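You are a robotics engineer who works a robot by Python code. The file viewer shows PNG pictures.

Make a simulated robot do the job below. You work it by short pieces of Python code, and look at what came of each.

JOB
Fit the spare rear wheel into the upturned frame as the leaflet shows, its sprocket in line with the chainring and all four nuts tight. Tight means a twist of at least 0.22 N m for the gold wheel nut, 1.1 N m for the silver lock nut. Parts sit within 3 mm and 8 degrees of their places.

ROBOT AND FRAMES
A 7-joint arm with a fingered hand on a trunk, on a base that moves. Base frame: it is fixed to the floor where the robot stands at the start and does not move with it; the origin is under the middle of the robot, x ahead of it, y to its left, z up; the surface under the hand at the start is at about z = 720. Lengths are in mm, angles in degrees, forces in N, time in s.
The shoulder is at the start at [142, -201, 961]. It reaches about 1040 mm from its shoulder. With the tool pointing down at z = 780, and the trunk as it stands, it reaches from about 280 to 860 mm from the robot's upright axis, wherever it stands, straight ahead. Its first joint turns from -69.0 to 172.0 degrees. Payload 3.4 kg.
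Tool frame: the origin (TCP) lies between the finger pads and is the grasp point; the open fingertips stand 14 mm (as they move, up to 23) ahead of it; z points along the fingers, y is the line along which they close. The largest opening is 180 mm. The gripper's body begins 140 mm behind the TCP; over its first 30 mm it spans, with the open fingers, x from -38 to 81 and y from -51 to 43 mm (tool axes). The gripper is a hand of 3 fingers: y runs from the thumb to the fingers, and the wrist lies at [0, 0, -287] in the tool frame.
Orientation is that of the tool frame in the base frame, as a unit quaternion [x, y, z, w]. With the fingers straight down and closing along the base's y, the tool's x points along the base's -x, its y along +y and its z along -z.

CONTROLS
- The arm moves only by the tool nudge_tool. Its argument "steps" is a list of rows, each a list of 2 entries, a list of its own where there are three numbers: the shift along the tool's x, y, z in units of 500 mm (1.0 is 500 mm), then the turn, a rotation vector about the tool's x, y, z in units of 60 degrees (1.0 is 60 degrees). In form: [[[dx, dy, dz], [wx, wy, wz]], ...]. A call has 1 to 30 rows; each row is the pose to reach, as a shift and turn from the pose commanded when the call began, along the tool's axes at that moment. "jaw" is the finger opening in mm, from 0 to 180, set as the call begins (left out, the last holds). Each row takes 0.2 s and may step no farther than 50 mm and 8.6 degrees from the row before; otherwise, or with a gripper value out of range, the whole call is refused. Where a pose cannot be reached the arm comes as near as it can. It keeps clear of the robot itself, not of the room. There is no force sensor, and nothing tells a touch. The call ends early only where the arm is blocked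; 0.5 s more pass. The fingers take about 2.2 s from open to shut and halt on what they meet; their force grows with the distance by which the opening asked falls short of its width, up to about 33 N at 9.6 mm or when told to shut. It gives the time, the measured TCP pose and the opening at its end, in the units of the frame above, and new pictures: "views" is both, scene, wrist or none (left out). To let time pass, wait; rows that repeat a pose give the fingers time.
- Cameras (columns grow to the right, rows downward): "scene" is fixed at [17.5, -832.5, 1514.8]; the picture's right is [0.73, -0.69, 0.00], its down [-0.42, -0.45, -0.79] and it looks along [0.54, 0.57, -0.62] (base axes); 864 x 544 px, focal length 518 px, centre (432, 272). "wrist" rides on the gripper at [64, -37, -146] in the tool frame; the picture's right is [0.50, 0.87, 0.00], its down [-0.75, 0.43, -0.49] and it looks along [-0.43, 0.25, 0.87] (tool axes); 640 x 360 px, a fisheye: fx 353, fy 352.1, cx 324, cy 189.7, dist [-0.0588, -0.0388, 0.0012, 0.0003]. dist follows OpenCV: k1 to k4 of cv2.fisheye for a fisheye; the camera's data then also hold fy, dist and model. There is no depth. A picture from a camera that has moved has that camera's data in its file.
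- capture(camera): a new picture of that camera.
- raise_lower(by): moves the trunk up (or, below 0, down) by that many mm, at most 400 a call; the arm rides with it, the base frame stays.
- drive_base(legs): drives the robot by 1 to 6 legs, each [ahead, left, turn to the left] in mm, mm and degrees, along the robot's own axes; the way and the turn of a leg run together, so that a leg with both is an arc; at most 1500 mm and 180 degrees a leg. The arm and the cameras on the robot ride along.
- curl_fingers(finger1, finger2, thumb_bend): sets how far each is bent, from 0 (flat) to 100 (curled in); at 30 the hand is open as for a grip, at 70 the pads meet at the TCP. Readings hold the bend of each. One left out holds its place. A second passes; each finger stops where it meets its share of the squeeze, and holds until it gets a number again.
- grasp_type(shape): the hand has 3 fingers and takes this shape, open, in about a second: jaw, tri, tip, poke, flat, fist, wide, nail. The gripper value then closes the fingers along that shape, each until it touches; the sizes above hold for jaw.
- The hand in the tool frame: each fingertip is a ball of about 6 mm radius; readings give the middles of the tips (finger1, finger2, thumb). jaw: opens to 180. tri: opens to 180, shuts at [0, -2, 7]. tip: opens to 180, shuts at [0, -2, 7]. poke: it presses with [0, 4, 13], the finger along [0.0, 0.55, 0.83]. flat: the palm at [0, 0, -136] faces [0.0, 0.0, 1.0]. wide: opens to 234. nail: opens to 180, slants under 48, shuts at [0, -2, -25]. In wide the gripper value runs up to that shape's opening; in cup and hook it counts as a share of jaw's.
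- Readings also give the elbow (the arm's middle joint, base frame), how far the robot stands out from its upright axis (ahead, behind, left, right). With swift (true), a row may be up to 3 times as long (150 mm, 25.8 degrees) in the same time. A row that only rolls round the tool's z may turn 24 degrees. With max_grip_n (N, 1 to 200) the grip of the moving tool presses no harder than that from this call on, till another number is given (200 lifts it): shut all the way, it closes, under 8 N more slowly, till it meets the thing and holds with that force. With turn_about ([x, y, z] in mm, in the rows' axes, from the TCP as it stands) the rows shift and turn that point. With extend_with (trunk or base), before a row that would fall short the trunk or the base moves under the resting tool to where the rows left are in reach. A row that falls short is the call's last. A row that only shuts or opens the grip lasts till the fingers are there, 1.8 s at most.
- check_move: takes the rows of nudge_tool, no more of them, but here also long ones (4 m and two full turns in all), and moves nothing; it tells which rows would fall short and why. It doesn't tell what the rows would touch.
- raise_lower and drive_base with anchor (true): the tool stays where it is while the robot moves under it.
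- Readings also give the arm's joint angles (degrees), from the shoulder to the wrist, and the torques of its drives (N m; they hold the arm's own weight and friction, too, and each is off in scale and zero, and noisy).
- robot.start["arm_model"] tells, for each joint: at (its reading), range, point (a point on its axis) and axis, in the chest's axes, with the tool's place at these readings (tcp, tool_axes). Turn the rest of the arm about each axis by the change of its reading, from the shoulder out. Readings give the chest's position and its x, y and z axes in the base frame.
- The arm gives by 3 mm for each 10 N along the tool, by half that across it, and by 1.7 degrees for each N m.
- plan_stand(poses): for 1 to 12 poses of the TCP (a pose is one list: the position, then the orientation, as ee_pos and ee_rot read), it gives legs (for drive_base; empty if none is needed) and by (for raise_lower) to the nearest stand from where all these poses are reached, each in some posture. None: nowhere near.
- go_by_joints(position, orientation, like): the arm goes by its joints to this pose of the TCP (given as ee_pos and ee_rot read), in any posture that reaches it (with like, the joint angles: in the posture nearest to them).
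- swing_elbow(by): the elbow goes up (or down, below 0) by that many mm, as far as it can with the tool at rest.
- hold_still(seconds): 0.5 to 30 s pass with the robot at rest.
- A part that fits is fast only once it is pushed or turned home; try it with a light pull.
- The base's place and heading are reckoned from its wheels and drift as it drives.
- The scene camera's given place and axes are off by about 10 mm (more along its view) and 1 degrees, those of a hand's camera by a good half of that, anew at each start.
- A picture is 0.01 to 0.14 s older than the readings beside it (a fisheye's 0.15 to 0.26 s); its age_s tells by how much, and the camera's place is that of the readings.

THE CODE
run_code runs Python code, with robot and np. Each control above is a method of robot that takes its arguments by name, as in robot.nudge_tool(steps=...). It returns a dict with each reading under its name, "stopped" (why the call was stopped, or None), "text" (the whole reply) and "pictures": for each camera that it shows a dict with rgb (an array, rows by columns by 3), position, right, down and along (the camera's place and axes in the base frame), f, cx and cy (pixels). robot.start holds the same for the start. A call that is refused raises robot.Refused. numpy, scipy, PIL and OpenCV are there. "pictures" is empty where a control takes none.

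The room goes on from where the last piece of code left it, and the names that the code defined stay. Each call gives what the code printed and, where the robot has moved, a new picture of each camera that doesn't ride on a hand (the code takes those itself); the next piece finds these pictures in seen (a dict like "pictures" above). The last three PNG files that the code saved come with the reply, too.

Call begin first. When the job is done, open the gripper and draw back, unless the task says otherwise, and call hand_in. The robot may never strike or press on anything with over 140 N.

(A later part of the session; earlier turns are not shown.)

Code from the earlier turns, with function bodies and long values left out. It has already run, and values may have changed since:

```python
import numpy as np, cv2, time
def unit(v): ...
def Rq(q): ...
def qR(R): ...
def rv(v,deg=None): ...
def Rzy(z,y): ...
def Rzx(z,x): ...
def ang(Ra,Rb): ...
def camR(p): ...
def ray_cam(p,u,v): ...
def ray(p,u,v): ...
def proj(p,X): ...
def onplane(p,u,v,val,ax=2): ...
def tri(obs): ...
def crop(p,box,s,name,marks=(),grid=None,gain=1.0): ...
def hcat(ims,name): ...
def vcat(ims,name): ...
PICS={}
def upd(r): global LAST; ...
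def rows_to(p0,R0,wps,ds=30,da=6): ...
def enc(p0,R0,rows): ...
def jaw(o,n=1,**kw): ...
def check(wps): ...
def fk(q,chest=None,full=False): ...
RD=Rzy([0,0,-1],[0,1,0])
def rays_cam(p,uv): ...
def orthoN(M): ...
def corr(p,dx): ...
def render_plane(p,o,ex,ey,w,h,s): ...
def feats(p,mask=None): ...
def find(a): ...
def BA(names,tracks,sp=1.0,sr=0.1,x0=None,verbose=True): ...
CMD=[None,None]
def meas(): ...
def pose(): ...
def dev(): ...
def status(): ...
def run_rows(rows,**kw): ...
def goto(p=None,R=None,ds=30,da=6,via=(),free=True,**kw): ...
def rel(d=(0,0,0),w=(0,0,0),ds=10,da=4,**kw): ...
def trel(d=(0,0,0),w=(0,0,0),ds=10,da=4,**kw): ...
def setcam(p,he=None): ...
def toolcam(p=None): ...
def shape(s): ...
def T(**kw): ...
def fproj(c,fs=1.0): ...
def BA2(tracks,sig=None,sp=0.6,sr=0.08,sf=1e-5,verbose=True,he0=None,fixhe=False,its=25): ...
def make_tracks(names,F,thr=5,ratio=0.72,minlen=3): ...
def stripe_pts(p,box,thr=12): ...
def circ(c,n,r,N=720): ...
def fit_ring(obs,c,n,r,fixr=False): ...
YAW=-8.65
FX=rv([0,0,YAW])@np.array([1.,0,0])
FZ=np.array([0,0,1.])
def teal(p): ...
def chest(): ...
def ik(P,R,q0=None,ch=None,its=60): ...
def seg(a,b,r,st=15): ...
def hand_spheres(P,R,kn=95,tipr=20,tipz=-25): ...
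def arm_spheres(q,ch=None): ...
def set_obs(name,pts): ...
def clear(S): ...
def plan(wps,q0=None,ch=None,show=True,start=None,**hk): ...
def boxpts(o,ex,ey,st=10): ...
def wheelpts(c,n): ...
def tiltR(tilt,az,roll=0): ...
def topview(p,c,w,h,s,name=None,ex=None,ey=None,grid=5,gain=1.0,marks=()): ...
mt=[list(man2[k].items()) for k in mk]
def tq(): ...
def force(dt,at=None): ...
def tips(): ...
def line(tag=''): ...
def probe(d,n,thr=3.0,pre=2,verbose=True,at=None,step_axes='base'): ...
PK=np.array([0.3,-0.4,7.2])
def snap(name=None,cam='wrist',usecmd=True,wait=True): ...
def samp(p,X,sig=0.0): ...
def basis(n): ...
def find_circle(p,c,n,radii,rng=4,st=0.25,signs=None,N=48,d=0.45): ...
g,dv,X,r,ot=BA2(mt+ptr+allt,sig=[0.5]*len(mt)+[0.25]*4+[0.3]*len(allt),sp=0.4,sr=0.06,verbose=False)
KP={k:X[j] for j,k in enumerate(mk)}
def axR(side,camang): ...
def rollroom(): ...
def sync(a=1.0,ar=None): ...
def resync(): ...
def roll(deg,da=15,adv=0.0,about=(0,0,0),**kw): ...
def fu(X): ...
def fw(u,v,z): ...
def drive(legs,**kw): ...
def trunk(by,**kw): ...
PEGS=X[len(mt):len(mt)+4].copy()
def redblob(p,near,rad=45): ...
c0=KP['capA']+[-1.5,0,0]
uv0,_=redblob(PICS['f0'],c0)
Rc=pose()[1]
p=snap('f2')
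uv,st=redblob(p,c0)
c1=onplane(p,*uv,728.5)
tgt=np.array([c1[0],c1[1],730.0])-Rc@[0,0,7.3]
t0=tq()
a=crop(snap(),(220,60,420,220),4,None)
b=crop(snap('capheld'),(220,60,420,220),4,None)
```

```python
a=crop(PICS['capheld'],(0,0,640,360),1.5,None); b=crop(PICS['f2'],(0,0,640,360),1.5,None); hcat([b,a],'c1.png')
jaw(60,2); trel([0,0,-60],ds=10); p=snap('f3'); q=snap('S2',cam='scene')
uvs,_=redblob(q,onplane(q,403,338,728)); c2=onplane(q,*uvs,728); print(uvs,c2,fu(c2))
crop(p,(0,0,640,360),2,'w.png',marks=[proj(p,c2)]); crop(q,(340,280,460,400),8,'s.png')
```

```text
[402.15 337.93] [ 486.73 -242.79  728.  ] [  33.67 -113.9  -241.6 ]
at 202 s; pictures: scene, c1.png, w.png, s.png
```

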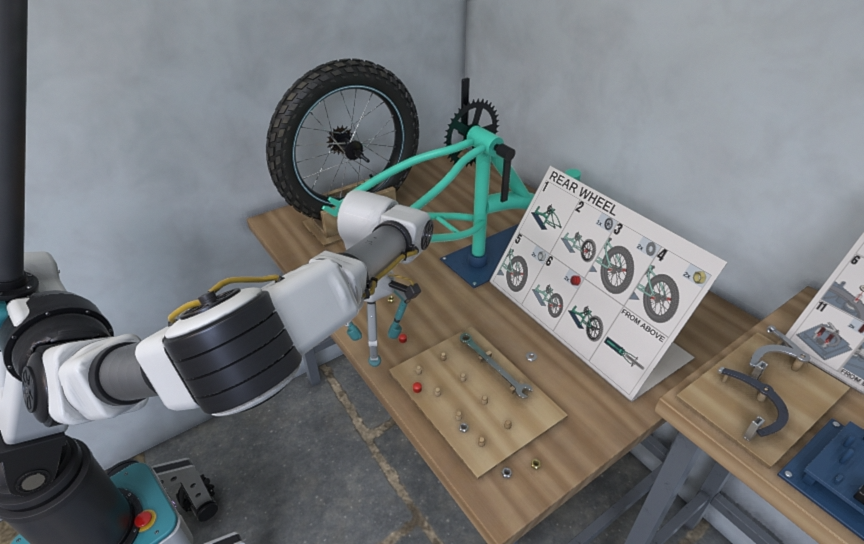

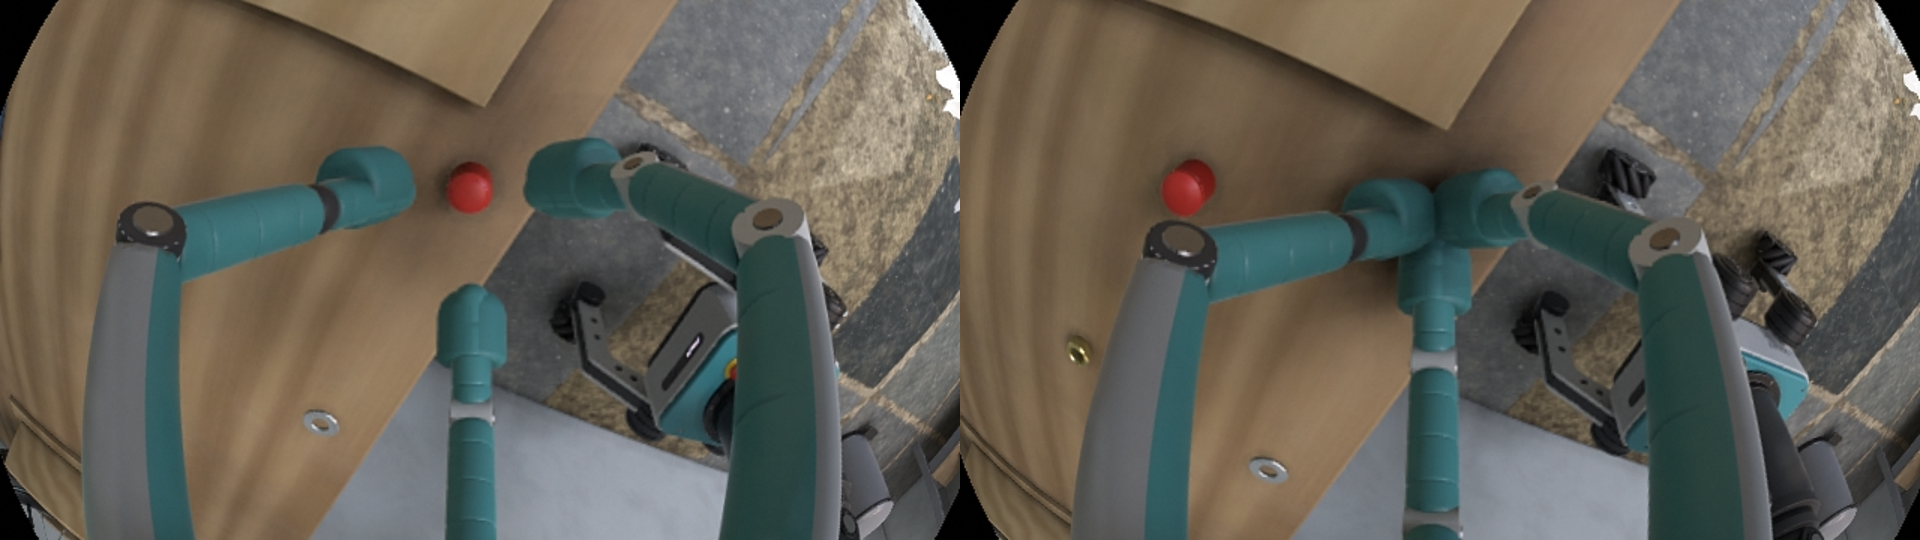

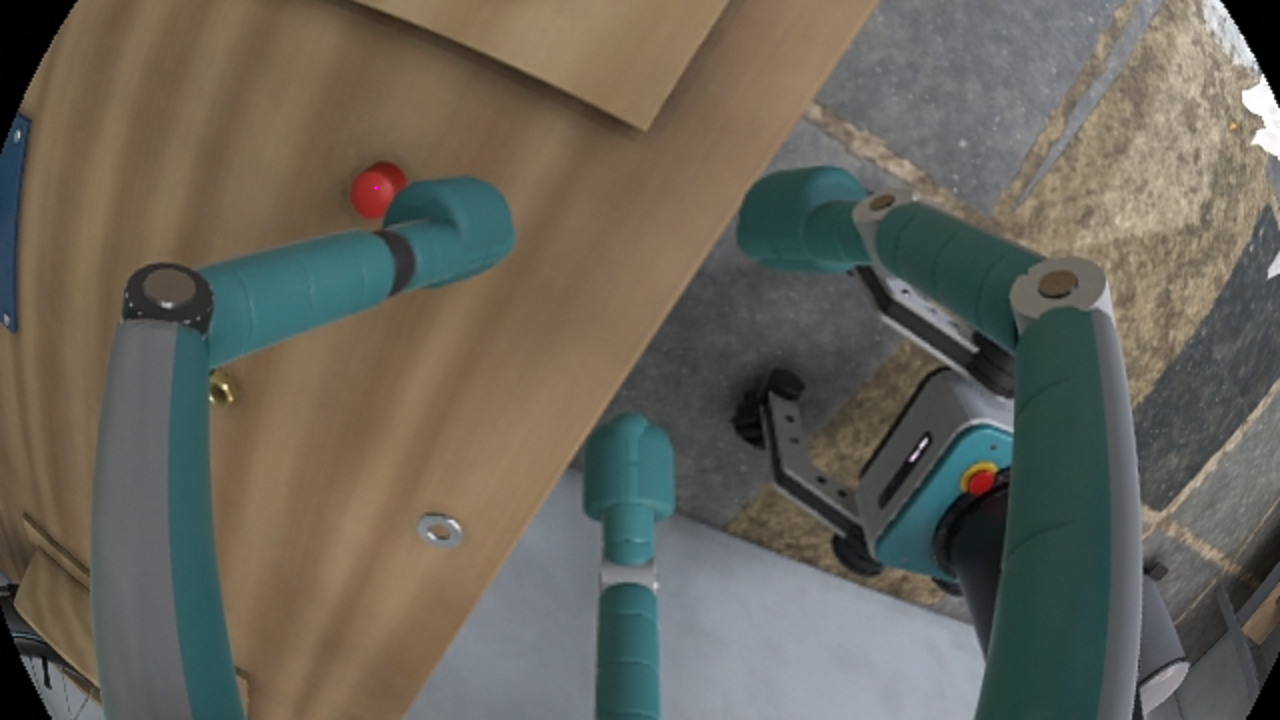

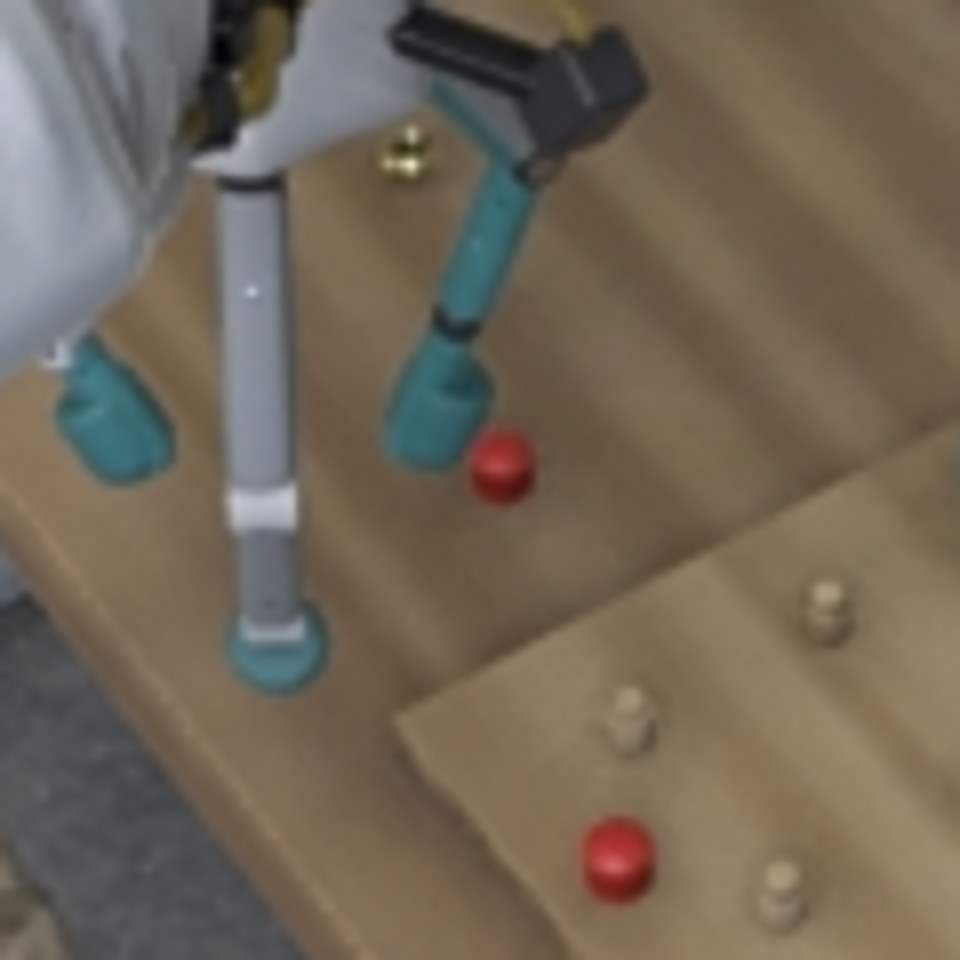

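```python
c2=c2+[-1.5,0,0]
for lean,az in ((13,90),(15,90),(15,70),(17,70)):
    h=rv([0,0,YAW+az])@np.array([1.,0,0]); Rc=rv(np.cross(-FZ,h),lean)@rv([0,0,51+az-90])@RD
    print(lean,az,Rc[:,2],end=' '); plan([(c2-Rc[:,2]*50,Rc),(c2-Rc[:,2]*7,Rc)],kn=80,tipz=7,tipr=25)
```

```text
13 90 [ 0.03  0.22 -0.97] ikerr 0.0 q [-18. 131.  23.  92. -45.  60.  50.] {'palm': (37, 'frame'), 'cam': (120, 'table'), 'fing': (9, 'table'), 'upper': (326, 'frame'), 'elbow': (327, 'frame'), 'fore': (53, 'frame'), 'wrist': (19, 'frame')}
15 90 [ 0.04  0.26 -0.97] ikerr 0.0 q [-18. 129.  23.  92. -44.  60.  49.] {'palm': (40, 'frame'), 'cam': (116, 'table'), 'fing': (8, 'table'), 'upper': (329, 'frame'), 'elbow': (332, 'frame'), 'fore': (63, 'frame'), 'wrist': (27, 'frame')}
15 70 [ 0.12  0.23 -0.97] ikerr 0.0 q [-13. 130.  18.  97. -47.  53.  71.] {'palm': (41, 'frame'), 'cam': (116, 'table'), 'fing': (9, 'table'), 'upper': (340, 'frame'), 'elbow': (348, 'frame'), 'fore': (63, 'frame'), 'wrist': (22, 'frame')}
17 70 [ 0.14  0.26 -0.96] ikerr 0.0 q [-13. 128.  18.  98. -47.  52.  70.] {'palm': (42, 'frame'), 'cam': (112, 'table'), 'fing': (7, 'table'), 'upper': (345, 'frame'), 'elbow': (355, 'frame'), 'fore': (71, 'frame'), 'wrist': (31, 'frame')}
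at 202 s; pictures: none, as the robot has not moved
```

```python
h=rv([0,0,YAW+85])@np.array([1.,0,0]); Rc=rv(np.cross(-FZ,h),14)@rv([0,0,46])@RD
plan([([425,-275,800],Rc),(c2-Rc[:,2]*45,Rc)],kn=80,tipz=7,tipr=25)
goto(c2-Rc[:,2]*45,Rc,via=[([425,-275,800],Rc)],ds=12,da=4,jaw=32); p=snap('f4'); status()
uv,st=redblob(p,c2); c1=onplane(p,*uv,728.5); print(c1,st)
tgt=np.array([c1[0],c1[1],728.5])+Rc[:,2]*(-2.0)-Rc@[0,0,7.3]
goto(tgt-Rc[:,2]*6,Rc,ds=6,free=False); t0=tq(); goto(tgt,Rc,ds=2,free=False); print(force(tq()-t0))
hcat([crop(p,(220,60,420,220),4,None),crop(snap(),(220,60,420,220),4,None)],'w.png')
```

```text
ikerr 0.0 q [-13. 129.  22.  92. -45.  63.  55.] {'palm': (41, 'frame'), 'cam': (136, 'frame'), 'fing': (46, 'table'), 'upper': (341, 'frame'), 'elbow': (351, 'frame'), 'fore': (80, 'frame'), 'wrist': (48, 'frame')}
t 206.8 pos [ 483.7 -253.7  771.9] z [ 0.06  0.24 -0.97] y [-0.72  0.68  0.13] dev [ 0.7  -0.27  0.13] [0.12 0.03 0.03] open 31.4 q [-12.0, 129.9, 20.9, 92.7, -43.9, 62.7, 54.6] elbow [141.0, -449.3, 1152.5]
[ 484.92 -243.34  728.5 ] [300 108  30  35 836]
[-0.41 -0.99  0.8 ]
at 210 s; pictures: scene, w.png
```

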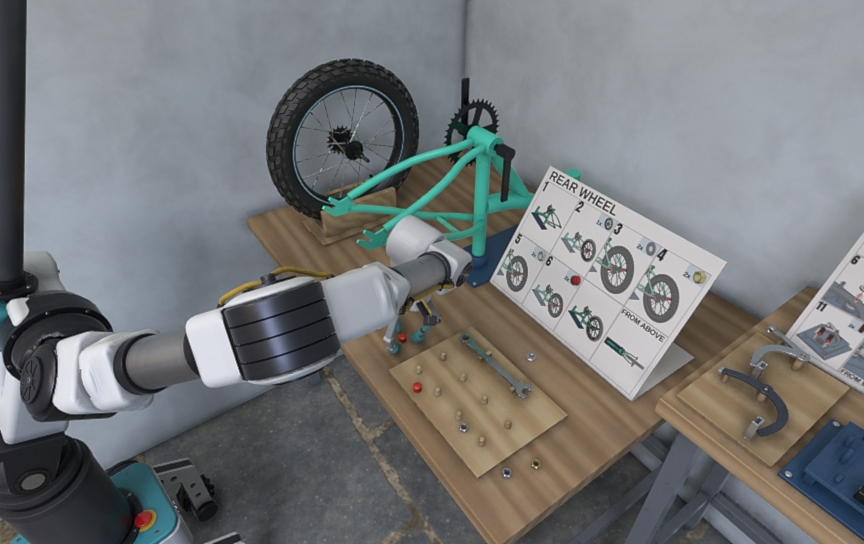

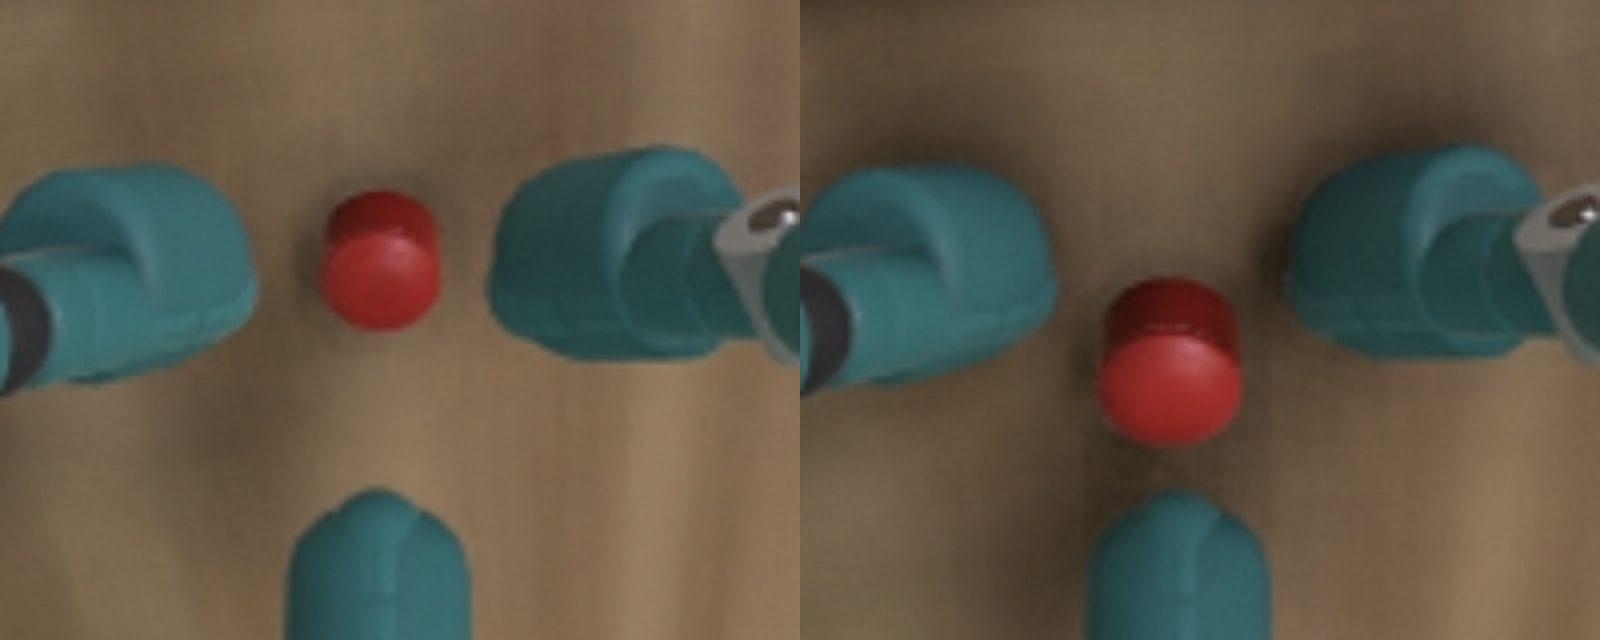

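```python
jaw(0,1,max_grip_n=6); line(); a=crop(snap('g1'),(220,60,420,220),4,None); line()
ZG=pose()[0][2]
rel(-pose()[1][:,2]*30,ds=6); line(); b=crop(snap('g2'),(220,60,420,220),4,None)
hcat([a,b],'w.png')
```

```text
cmd [ 484.39 -245.53  737.52] dev [0.71 0.03 0.68] tq [17.02  9.27  8.06 -4.74  1.06 -0.03  0.1 ] tips [  9.8   5.8   7.2 -10.3   7.    6.9   0.5 -13.1   6.4] o 14.2
 cmd [ 484.39 -245.53  737.52] dev [0.71 0.03 0.78] tq [16.86  9.12  8.31 -4.82  1.03 -0.06  0.06] tips [  9.8   5.8   7.2 -10.3   7.    6.9   0.5 -13.1   6.4] o 14.2
 cmd [ 482.68 -252.58  766.63] dev [ 0.52  0.58 -0.33] tq [17.04  9.76  8.08 -5.3   1.21 -0.04  0.1 ] tips [  9.8   5.8   7.2 -10.3   7.    6.9   0.5 -13.1   6.4] o 14.1
at 214 s; pictures: scene, w.png
```

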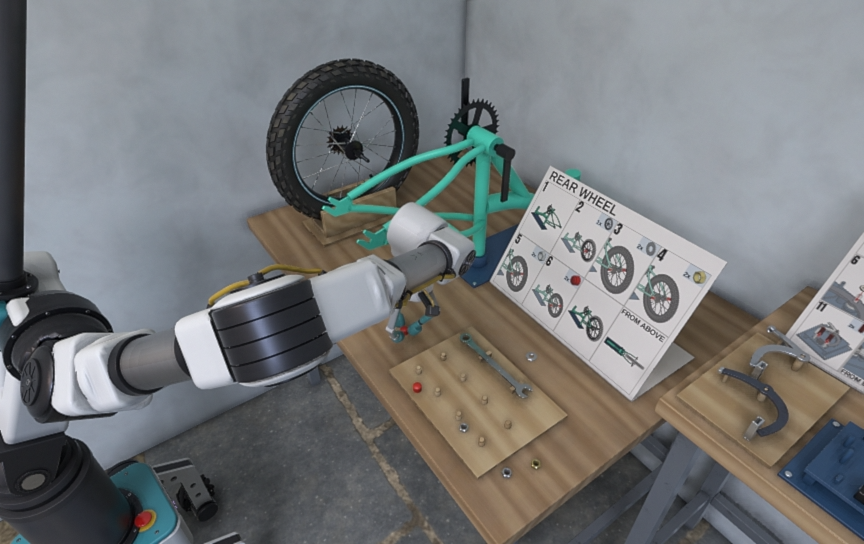

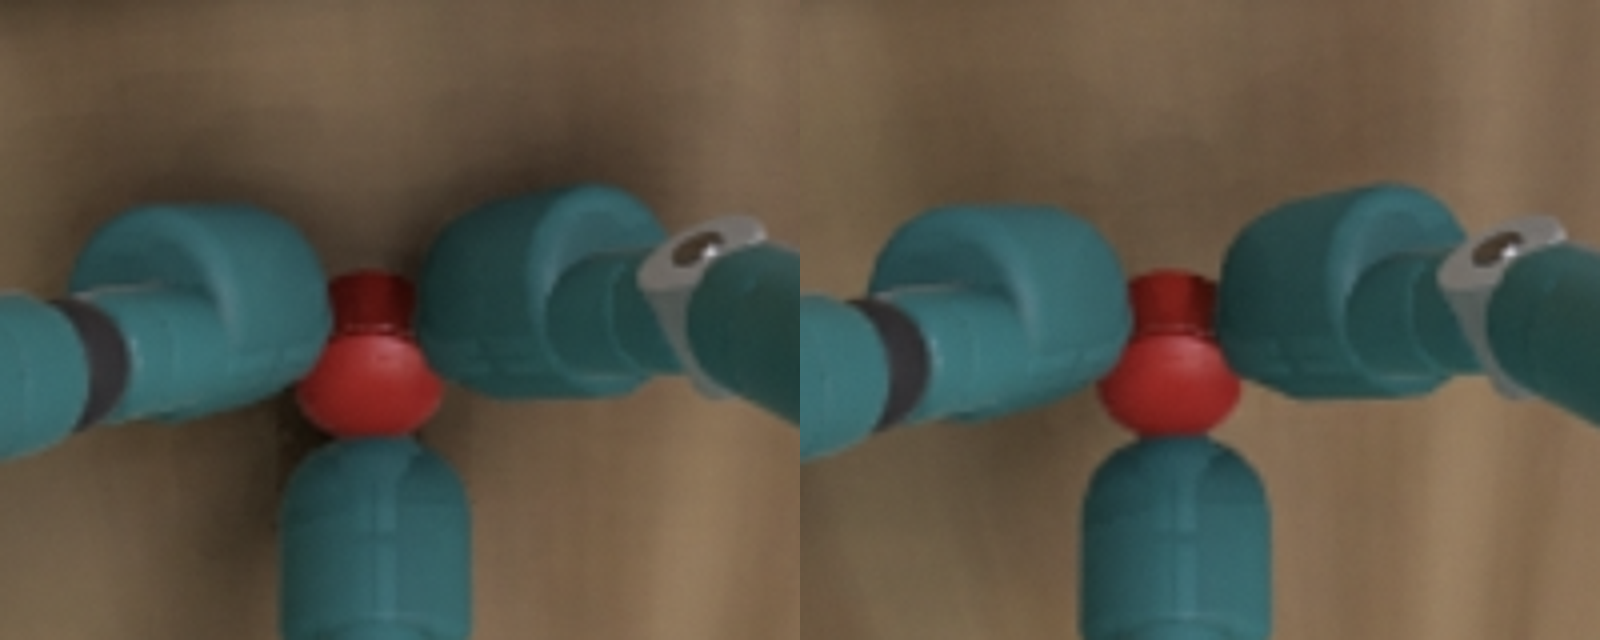

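```python
DR=np.array([-1.6,0,0])
t=fw(37,-307,0)+DR; Rc=pose()[1]; tp=np.array([t[0],t[1],0])-Rc@[0,0,7.3]
goto([tp[0],tp[1],785],via=[(pose()[0]+[0,-20,20],Rc)],ds=20); crop(snap(),(0,0,640,360),1.5,'w.png')
goto([tp[0],tp[1],ZG+6.5+7],ds=6,free=False)
probe([0,0,-1],11,thr=2.0)
print(ZG,pose()[0])
```

```text
touch at [ 458.97 -435.9   743.02] F [ 0.34 -0.07  2.42] hist [-0.1, -1.4, 0.2, 1.3, 1.2, 2.4] dev [-0.37  0.5   1.18]
737.5237502543667 [ 458.97 -435.9   743.02]
at 222 s; pictures: scene, w.png
```

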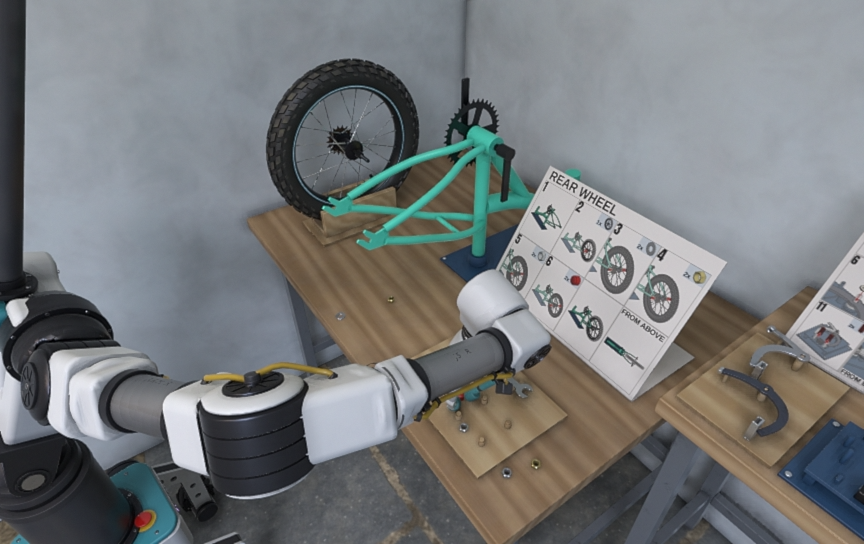

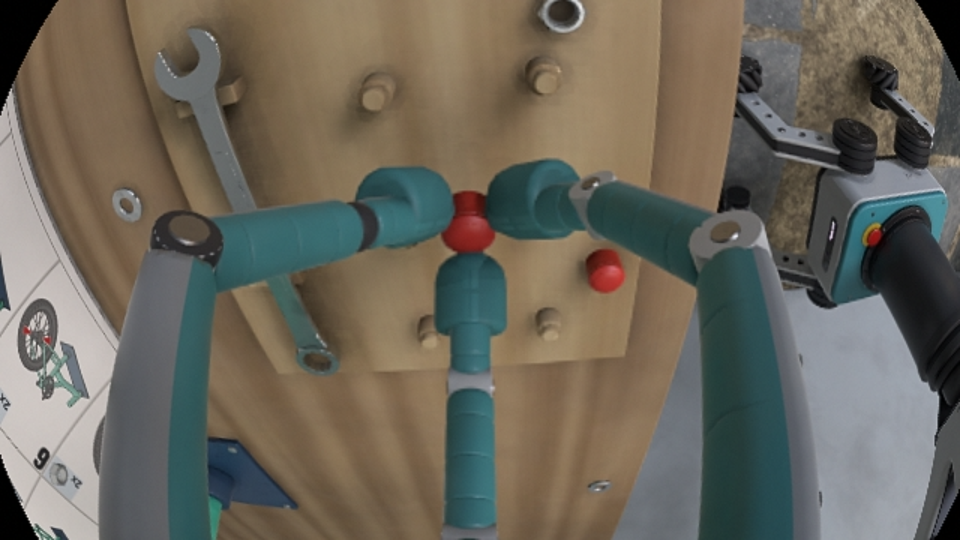

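```python
rel([0,0,1]); jaw(24,2); rel([0,0,15],ds=4); rel([0,0,45],ds=12); p=snap('g3'); crop(p,(0,0,640,360),1.5,'w.png')
uv,_=redblob(p,fw(37,-307,-234)); KP['capA']=onplane(p,*uv,735)-DR; print(fu(KP['capA']))
gA=KP['goldA']+DR
for tilt in (35,40,45):
  for az in (-9,-3,3):
    R=tiltR(tilt,az); Pp=gA-R@[0,8,7]
    print(tilt,az,end=' '); q=plan([(Pp,R)],start=(Pp-R[:,2]*5,R),q0=ik(Pp,R,[10,125,10,110,-60,60,60],its=200)[0],kn=75,tipz=7,tipr=15)
```

```text
[  38.32 -306.49 -234.6 ]
35 -9 ikerr 0.0 q [ -24.  146.   42.  110. -102.   52.   87.] {'palm': (34, 'frame'), 'cam': (41, 'frame'), 'fing': (3, 'table'), 'upper': (262, 'frame'), 'elbow': (250, 'frame'), 'fore': (33, 'frame'), 'wrist': (19, 'frame')}
35 -3 ikerr 0.0 q [ -21.  146.   38.  111. -101.   46.   80.] {'palm': (35, 'frame'), 'cam': (38, 'frame'), 'fing': (3, 'table'), 'upper': (274, 'frame'), 'elbow': (265, 'frame'), 'fore': (27, 'frame'), 'wrist': (9, 'frame')}
35 3 ikerr 0.0 q [ -21.  143.   37.  111. -100.   42.   72.] {'palm': (23, 'frame'), 'cam': (35, 'frame'), 'fing': (3, 'table'), 'upper': (284, 'frame'), 'elbow': (277, 'frame'), 'fore': (19, 'frame'), 'wrist': (-8, 'frame')}
40 -9 ikerr 0.1 q [ -24.  147.   42.  115. -112.   54.   96.] {'palm': (50, 'frame'), 'cam': (49, 'frame'), 'fing': (1, 'table'), 'upper': (260, 'frame'), 'elbow': (247, 'frame'), 'fore': (46, 'frame'), 'wrist': (25, 'frame')}
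40 -3 ikerr 0.0 q [ -24.  143.   42.  116. -113.   50.   89.] {'palm': (50, 'frame'), 'cam': (47, 'frame'), 'fing': (1, 'table'), 'upper': (272, 'frame'), 'elbow': (263, 'frame'), 'fore': (41, 'frame'), 'wrist': (24, 'frame')}
40 3 ikerr 0.0 q [ -20.  144.   36.  116. -112.   41.   84.] {'palm': (39, 'frame'), 'cam': (44, 'frame'), 'fing': (1, 'table'), 'upper': (286, 'frame'), 'elbow': (279, 'frame'), 'fore': (36, 'frame'), 'wrist': (8, 'frame')}
45 -9 ikerr 0.2 q [ -25.  147.   44.  119. -121.   57.  104.] {'palm': (67, 'frame'), 'cam': (56, 'frame'), 'fing': (-2, 'table'), 'upper': (255, 'frame'), 'elbow': (241, 'frame'), 'fore': (59, 'frame'), 'wrist': (38, 'frame')}
45 -3 ikerr 0.0 q [ -24.  143.   43.  120. -123.   53.   98.] {'palm': (67, 'frame'), 'cam': (55, 'frame'), 'fing': (-1, 'table'), 'upper': (269, 'frame'), 'elbow': (259, 'frame'), 'fore': (56, 'frame'), 'wrist': (44, 'frame')}
45 3 ikerr 0.1 q [ -20.  145.   36.  120. -124.   43.   97.] {'palm': (57, 'frame'), 'cam': (54, 'frame'), 'fing': (-2, 'table'), 'upper': (284, 'frame'), 'elbow': (277, 'frame'), 'fore': (54, 'frame'), 'wrist': (30, 'frame')}
at 227 s; pictures: scene, w.png
```

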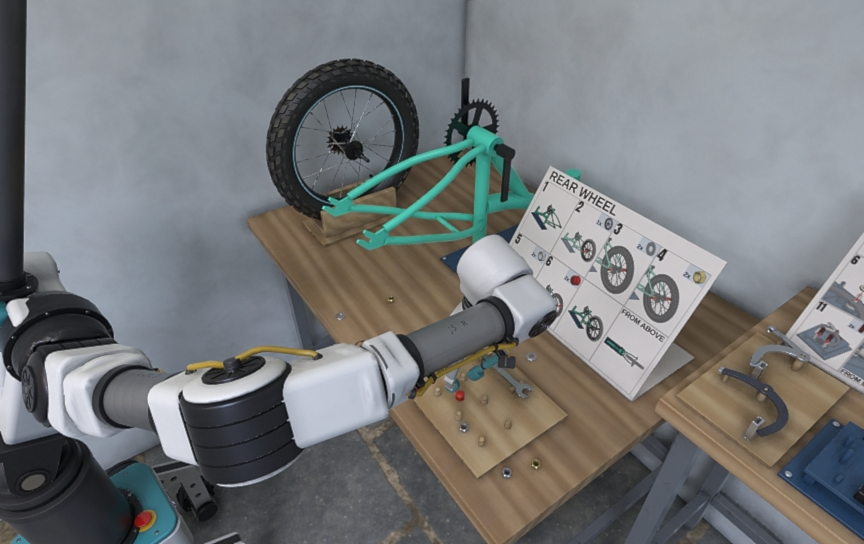

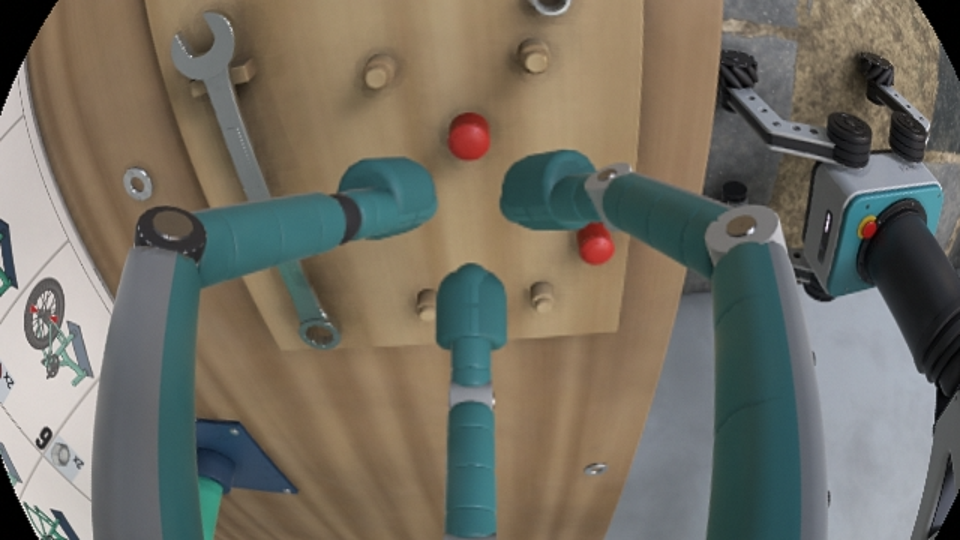

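```python
shape('poke'); jaw(0,1)
Rp=tiltR(42,-9)
wps=[([400,-380,850],tiltR(25,20)),(fw(-30,-150,-170)-Rp@PK,Rp),(fw(-30,8,-200)-Rp@PK,Rp),(fw(70,8,-210)-Rp@PK,Rp)]
print(check(wps))
for i in range(1,5): plan(wps[:i],kn=90,tipz=-46,tipr=10)
```

```text
every row is in reach
fingertips at the last pose, as now bent (base frame): [[498.0, -135.0, 792.0], [501.0, -107.0, 793.0], [541.0, -128.0, 758.0]]
ikerr 0.1 q [ 40.  80.  16. 108. -89.  99.  -2.] {'palm': (189, 'frame'), 'cam': (194, 'table'), 'fing': (116, 'table'), 'upper': (300, 'table'), 'elbow': (260, 'table'), 'fore': (237, 'frame'), 'wrist': (201, 'frame')}
ikerr 0.2 q [  59.   71.   -9.  138. -118.   98.   54.] {'palm': (110, 'frame'), 'cam': (149, 'frame'), 'fing': (76, 'frame'), 'upper': (238, 'table'), 'elbow': (203, 'table'), 'fore': (171, 'frame'), 'wrist': (161, 'frame')}
ikerr 0.2 q [  91.   45.  -50.  137. -132.  114.   75.] {'palm': (94, 'frame'), 'cam': (83, 'frame'), 'fing': (44, 'frame'), 'upper': (114, 'table'), 'elbow': (79, 'table'), 'fore': (109, 'table'), 'wrist': (125, 'frame')}
ikerr 0.2 q [  90.   45.  -52.  121. -136.  102.   64.] {'palm': (49, 'frame'), 'cam': (27, 'frame'), 'fing': (44, 'frame'), 'upper': (113, 'table'), 'elbow': (79, 'table'), 'fore': (57, 'frame'), 'wrist': (43, 'frame')}
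at 229 s; pictures: scene
```

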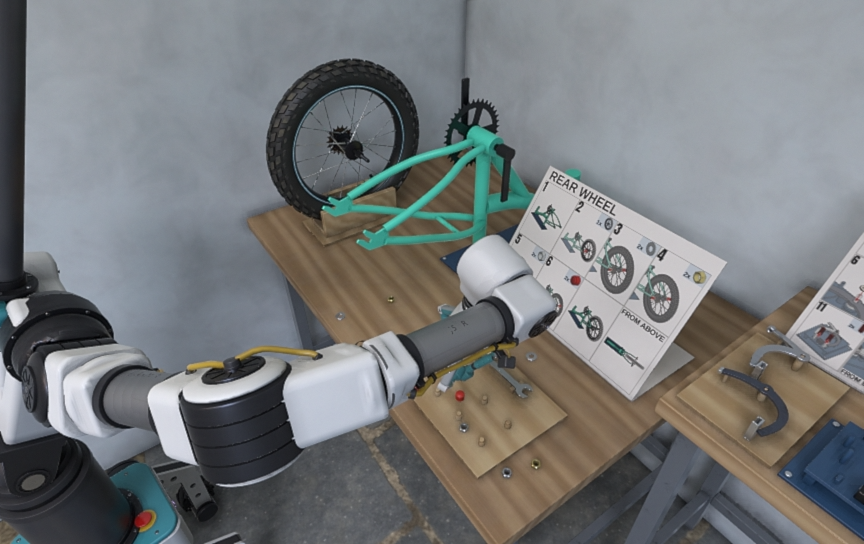

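```python
goto(*wps[1],via=wps[:1],ds=25); status(); plan(wps[2:],kn=90,tipz=-46,tipr=10)
goto(*wps[2],ds=20); status()
w=(fw(74,8,-220)+DR-Rp@PK,Rp); plan([w],kn=90,tipz=-46,tipr=10)
p=snap('h0'); crop(p,(0,0,640,360),2,'w.png',marks=proj(p,np.array([KP['goldA']+DR,KP['washerA']+DR])))
```

```text
t 232.7 pos [ 411.8 -267.5  803.5] z [ 0.66 -0.11 -0.74] y [-0.73  0.12 -0.67] dev [-1.16  0.23 -0.89] [-0.1   0.03 -0.1 ] open 0.1 q [61.0, 71.1, -10.4, 139.0, -118.1, 99.1, 55.0] elbow [68.4, -522.1, 879.0]
ikerr 0.0 q [  91.   46.  -52.  121. -136.  101.   64.] {'palm': (49, 'frame'), 'cam': (27, 'frame'), 'fing': (44, 'frame'), 'upper': (116, 'table'), 'elbow': (81, 'table'), 'fore': (57, 'frame'), 'wrist': (43, 'frame')}
t 235.1 pos [ 437.4 -111.7  775.5] z [ 0.66 -0.11 -0.75] y [-0.74  0.12 -0.67] dev [ 0.21 -0.08  0.61] [-0.09  0.1  -0.1 ] open 0.1 q [98.6, 46.8, -58.5, 136.4, -128.2, 110.7, 79.9] elbow [247.5, -424.7, 901.0]
ikerr 0.0 q [  96.   48.  -60.  120. -134.   96.   68.] {'palm': (53, 'frame'), 'cam': (36, 'frame'), 'fing': (41, 'table'), 'upper': (137, 'table'), 'elbow': (99, 'table'), 'fore': (56, 'frame'), 'wrist': (41, 'frame')}
at 236 s; pictures: scene, w.png
```

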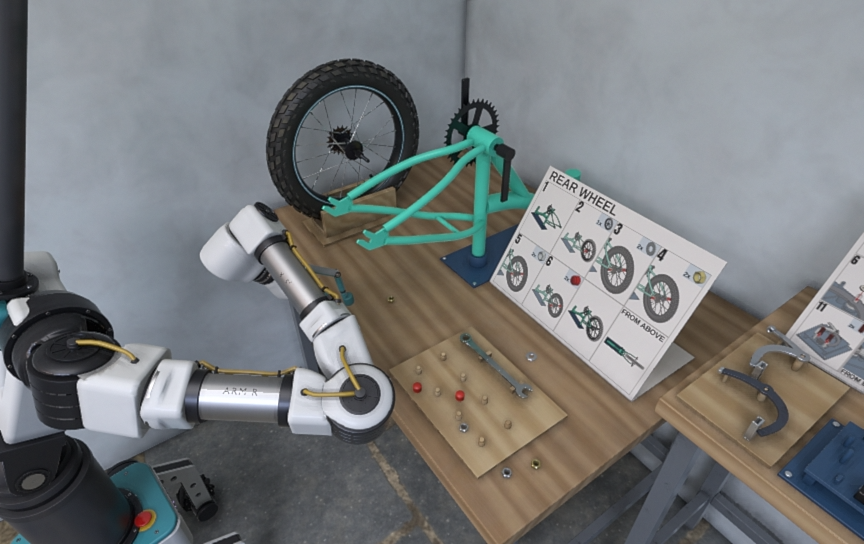

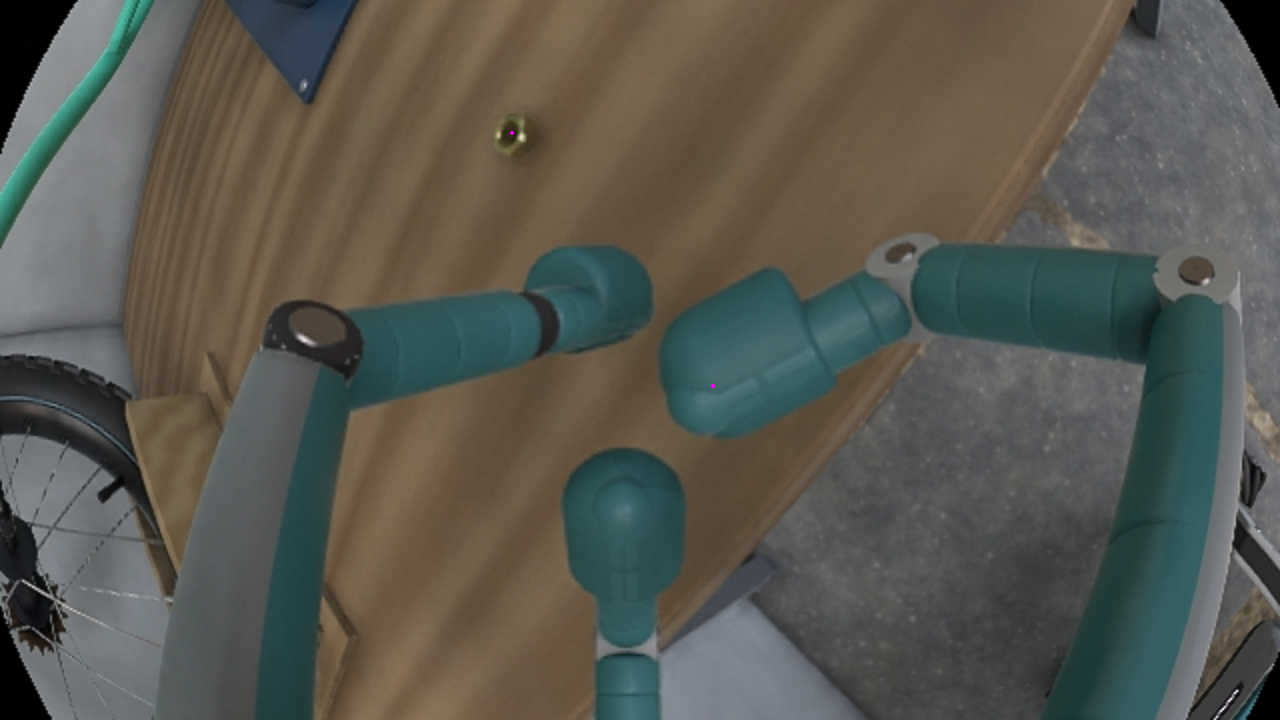

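```python
gA=KP['goldA']+DR
goto(gA-FX*35+[0,0,22]-Rp@PK,Rp,ds=12,free=False); p=snap('h1'); status()
cc,s=find_circle(p,np.array([gA[0],gA[1],728.]),FZ,[4.8],rng=3,signs=[-1]); print(cc,s,gA)
a=topview(p,cc,40,40,12)
tip=np.array([cc[0],cc[1],744.])-FX*3
goto(tip-Rp@PK,Rp,ds=8,free=False); b=crop(snap(),(250,90,380,210),4,None)
probe([0,0,-1],14,thr=2.0); print(CMD[0]+CMD[1]@PK)
hcat([a,b,crop(snap(),(250,90,380,210),4,None)],'w.png')
```

```text
t 238.0 pos [ 507.6 -123.3  753. ] z [ 0.66 -0.1  -0.74] y [-0.73  0.12 -0.67] dev [-0.05 -0.45 -0.88] [ 0.31 -0.01  0.26] open 0.1 q [99.2, 49.2, -63.9, 126.0, -131.9, 98.5, 73.2] elbow [236.4, -435.4, 905.5]
[ 547.42 -129.68  728.  ] 4.9148022718244775 [ 547.25 -129.21  726.8 ]
touch at [ 539.45 -128.13  736.08] F [0.7  0.   3.26] hist [0.7, -0.2, -0.1, -0.5, 0.6, -1.2, -0.1, 0.6, 1.9, 1.9, 3.3] dev [-0.95  0.63  1.72]
[ 544.45 -129.23  731.  ]
at 247 s; pictures: scene, w.png
```

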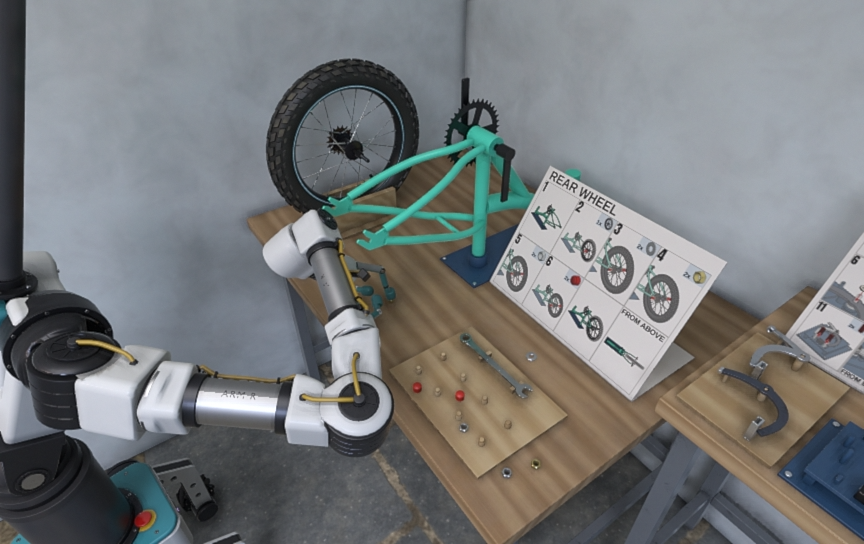

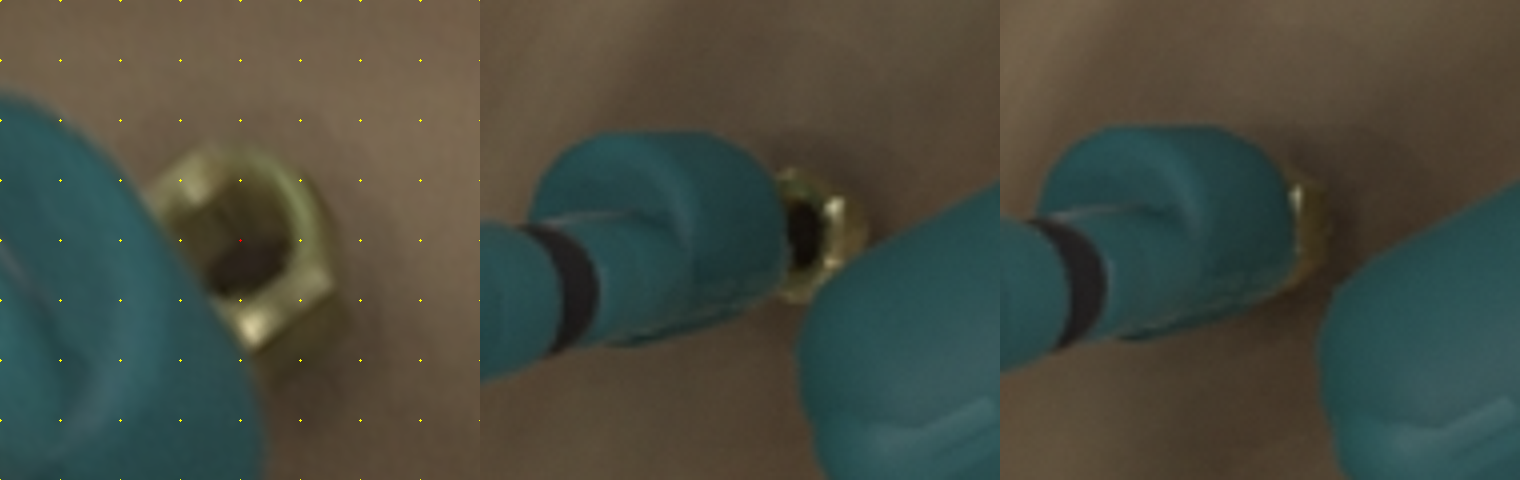

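```python
rel(-FX*20,ds=2.5); line(); a=crop(snap(),(250,90,380,210),4,None); q=snap(cam='scene'); c=proj(q,CMD[0]+CMD[1]@PK)
hcat([a,crop(q,(c[0]-30,c[1]-35,c[0]+30,c[1]+25),8,None)],'w.png')
plan([(fw(20,8,-238)-Rp@PK,Rp),(fw(-45,-140,-238)-Rp@PK,Rp)],kn=90,tipz=-46,tipr=10); print(check([(fw(20,8,-238)-Rp@PK,Rp),(fw(-45,-140,-238)-Rp@PK,Rp)]))
```

```text
cmd [ 519.68 -125.13  736.08] dev [ 0.22  1.33 -0.78] tq [16.78  2.09  9.29  0.38  0.38 -0.18  0.1 ] tips [ 13.9   8.9 -45.9 -14.    7.  -47.1   0.4   1.    7.2] o 0.1
ikerr 0.1 q [  93.   84.  -62.  143. -124.   80.   69.] {'palm': (87, 'frame'), 'cam': (65, 'frame'), 'fing': (22, 'table'), 'upper': (145, 'table'), 'elbow': (107, 'table'), 'fore': (86, 'frame'), 'wrist': (70, 'frame')}
every row is in reach
fingertips at the last pose, as now bent (base frame): [[361.0, -264.0, 765.0], [365.0, -236.0, 766.0], [405.0, -256.0, 730.0]]
at 249 s; pictures: scene, w.png
```

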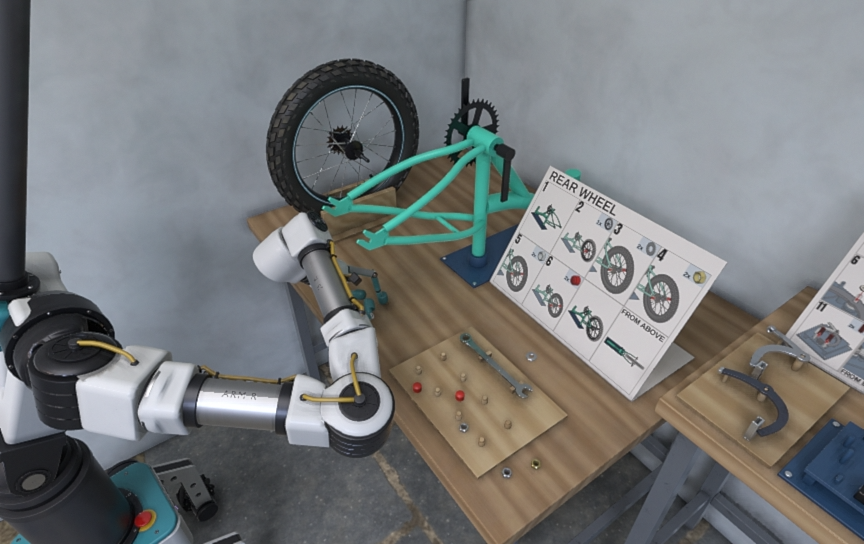

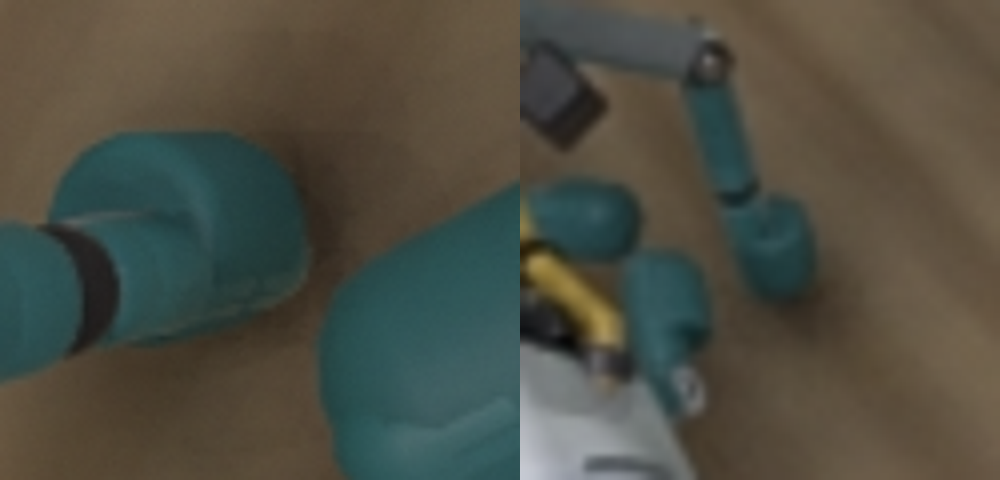

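```python
rel([0,0,18],ds=4); rel(-FX*25,ds=10); p=snap('h2'); q=snap('S3',cam='scene')
crop(p,(0,0,640,360),2,'w.png'); crop(q,(320,230,480,380),6,'s.png',grid=10)
```

```text
at 252 s; pictures: scene, w.png, s.png
```

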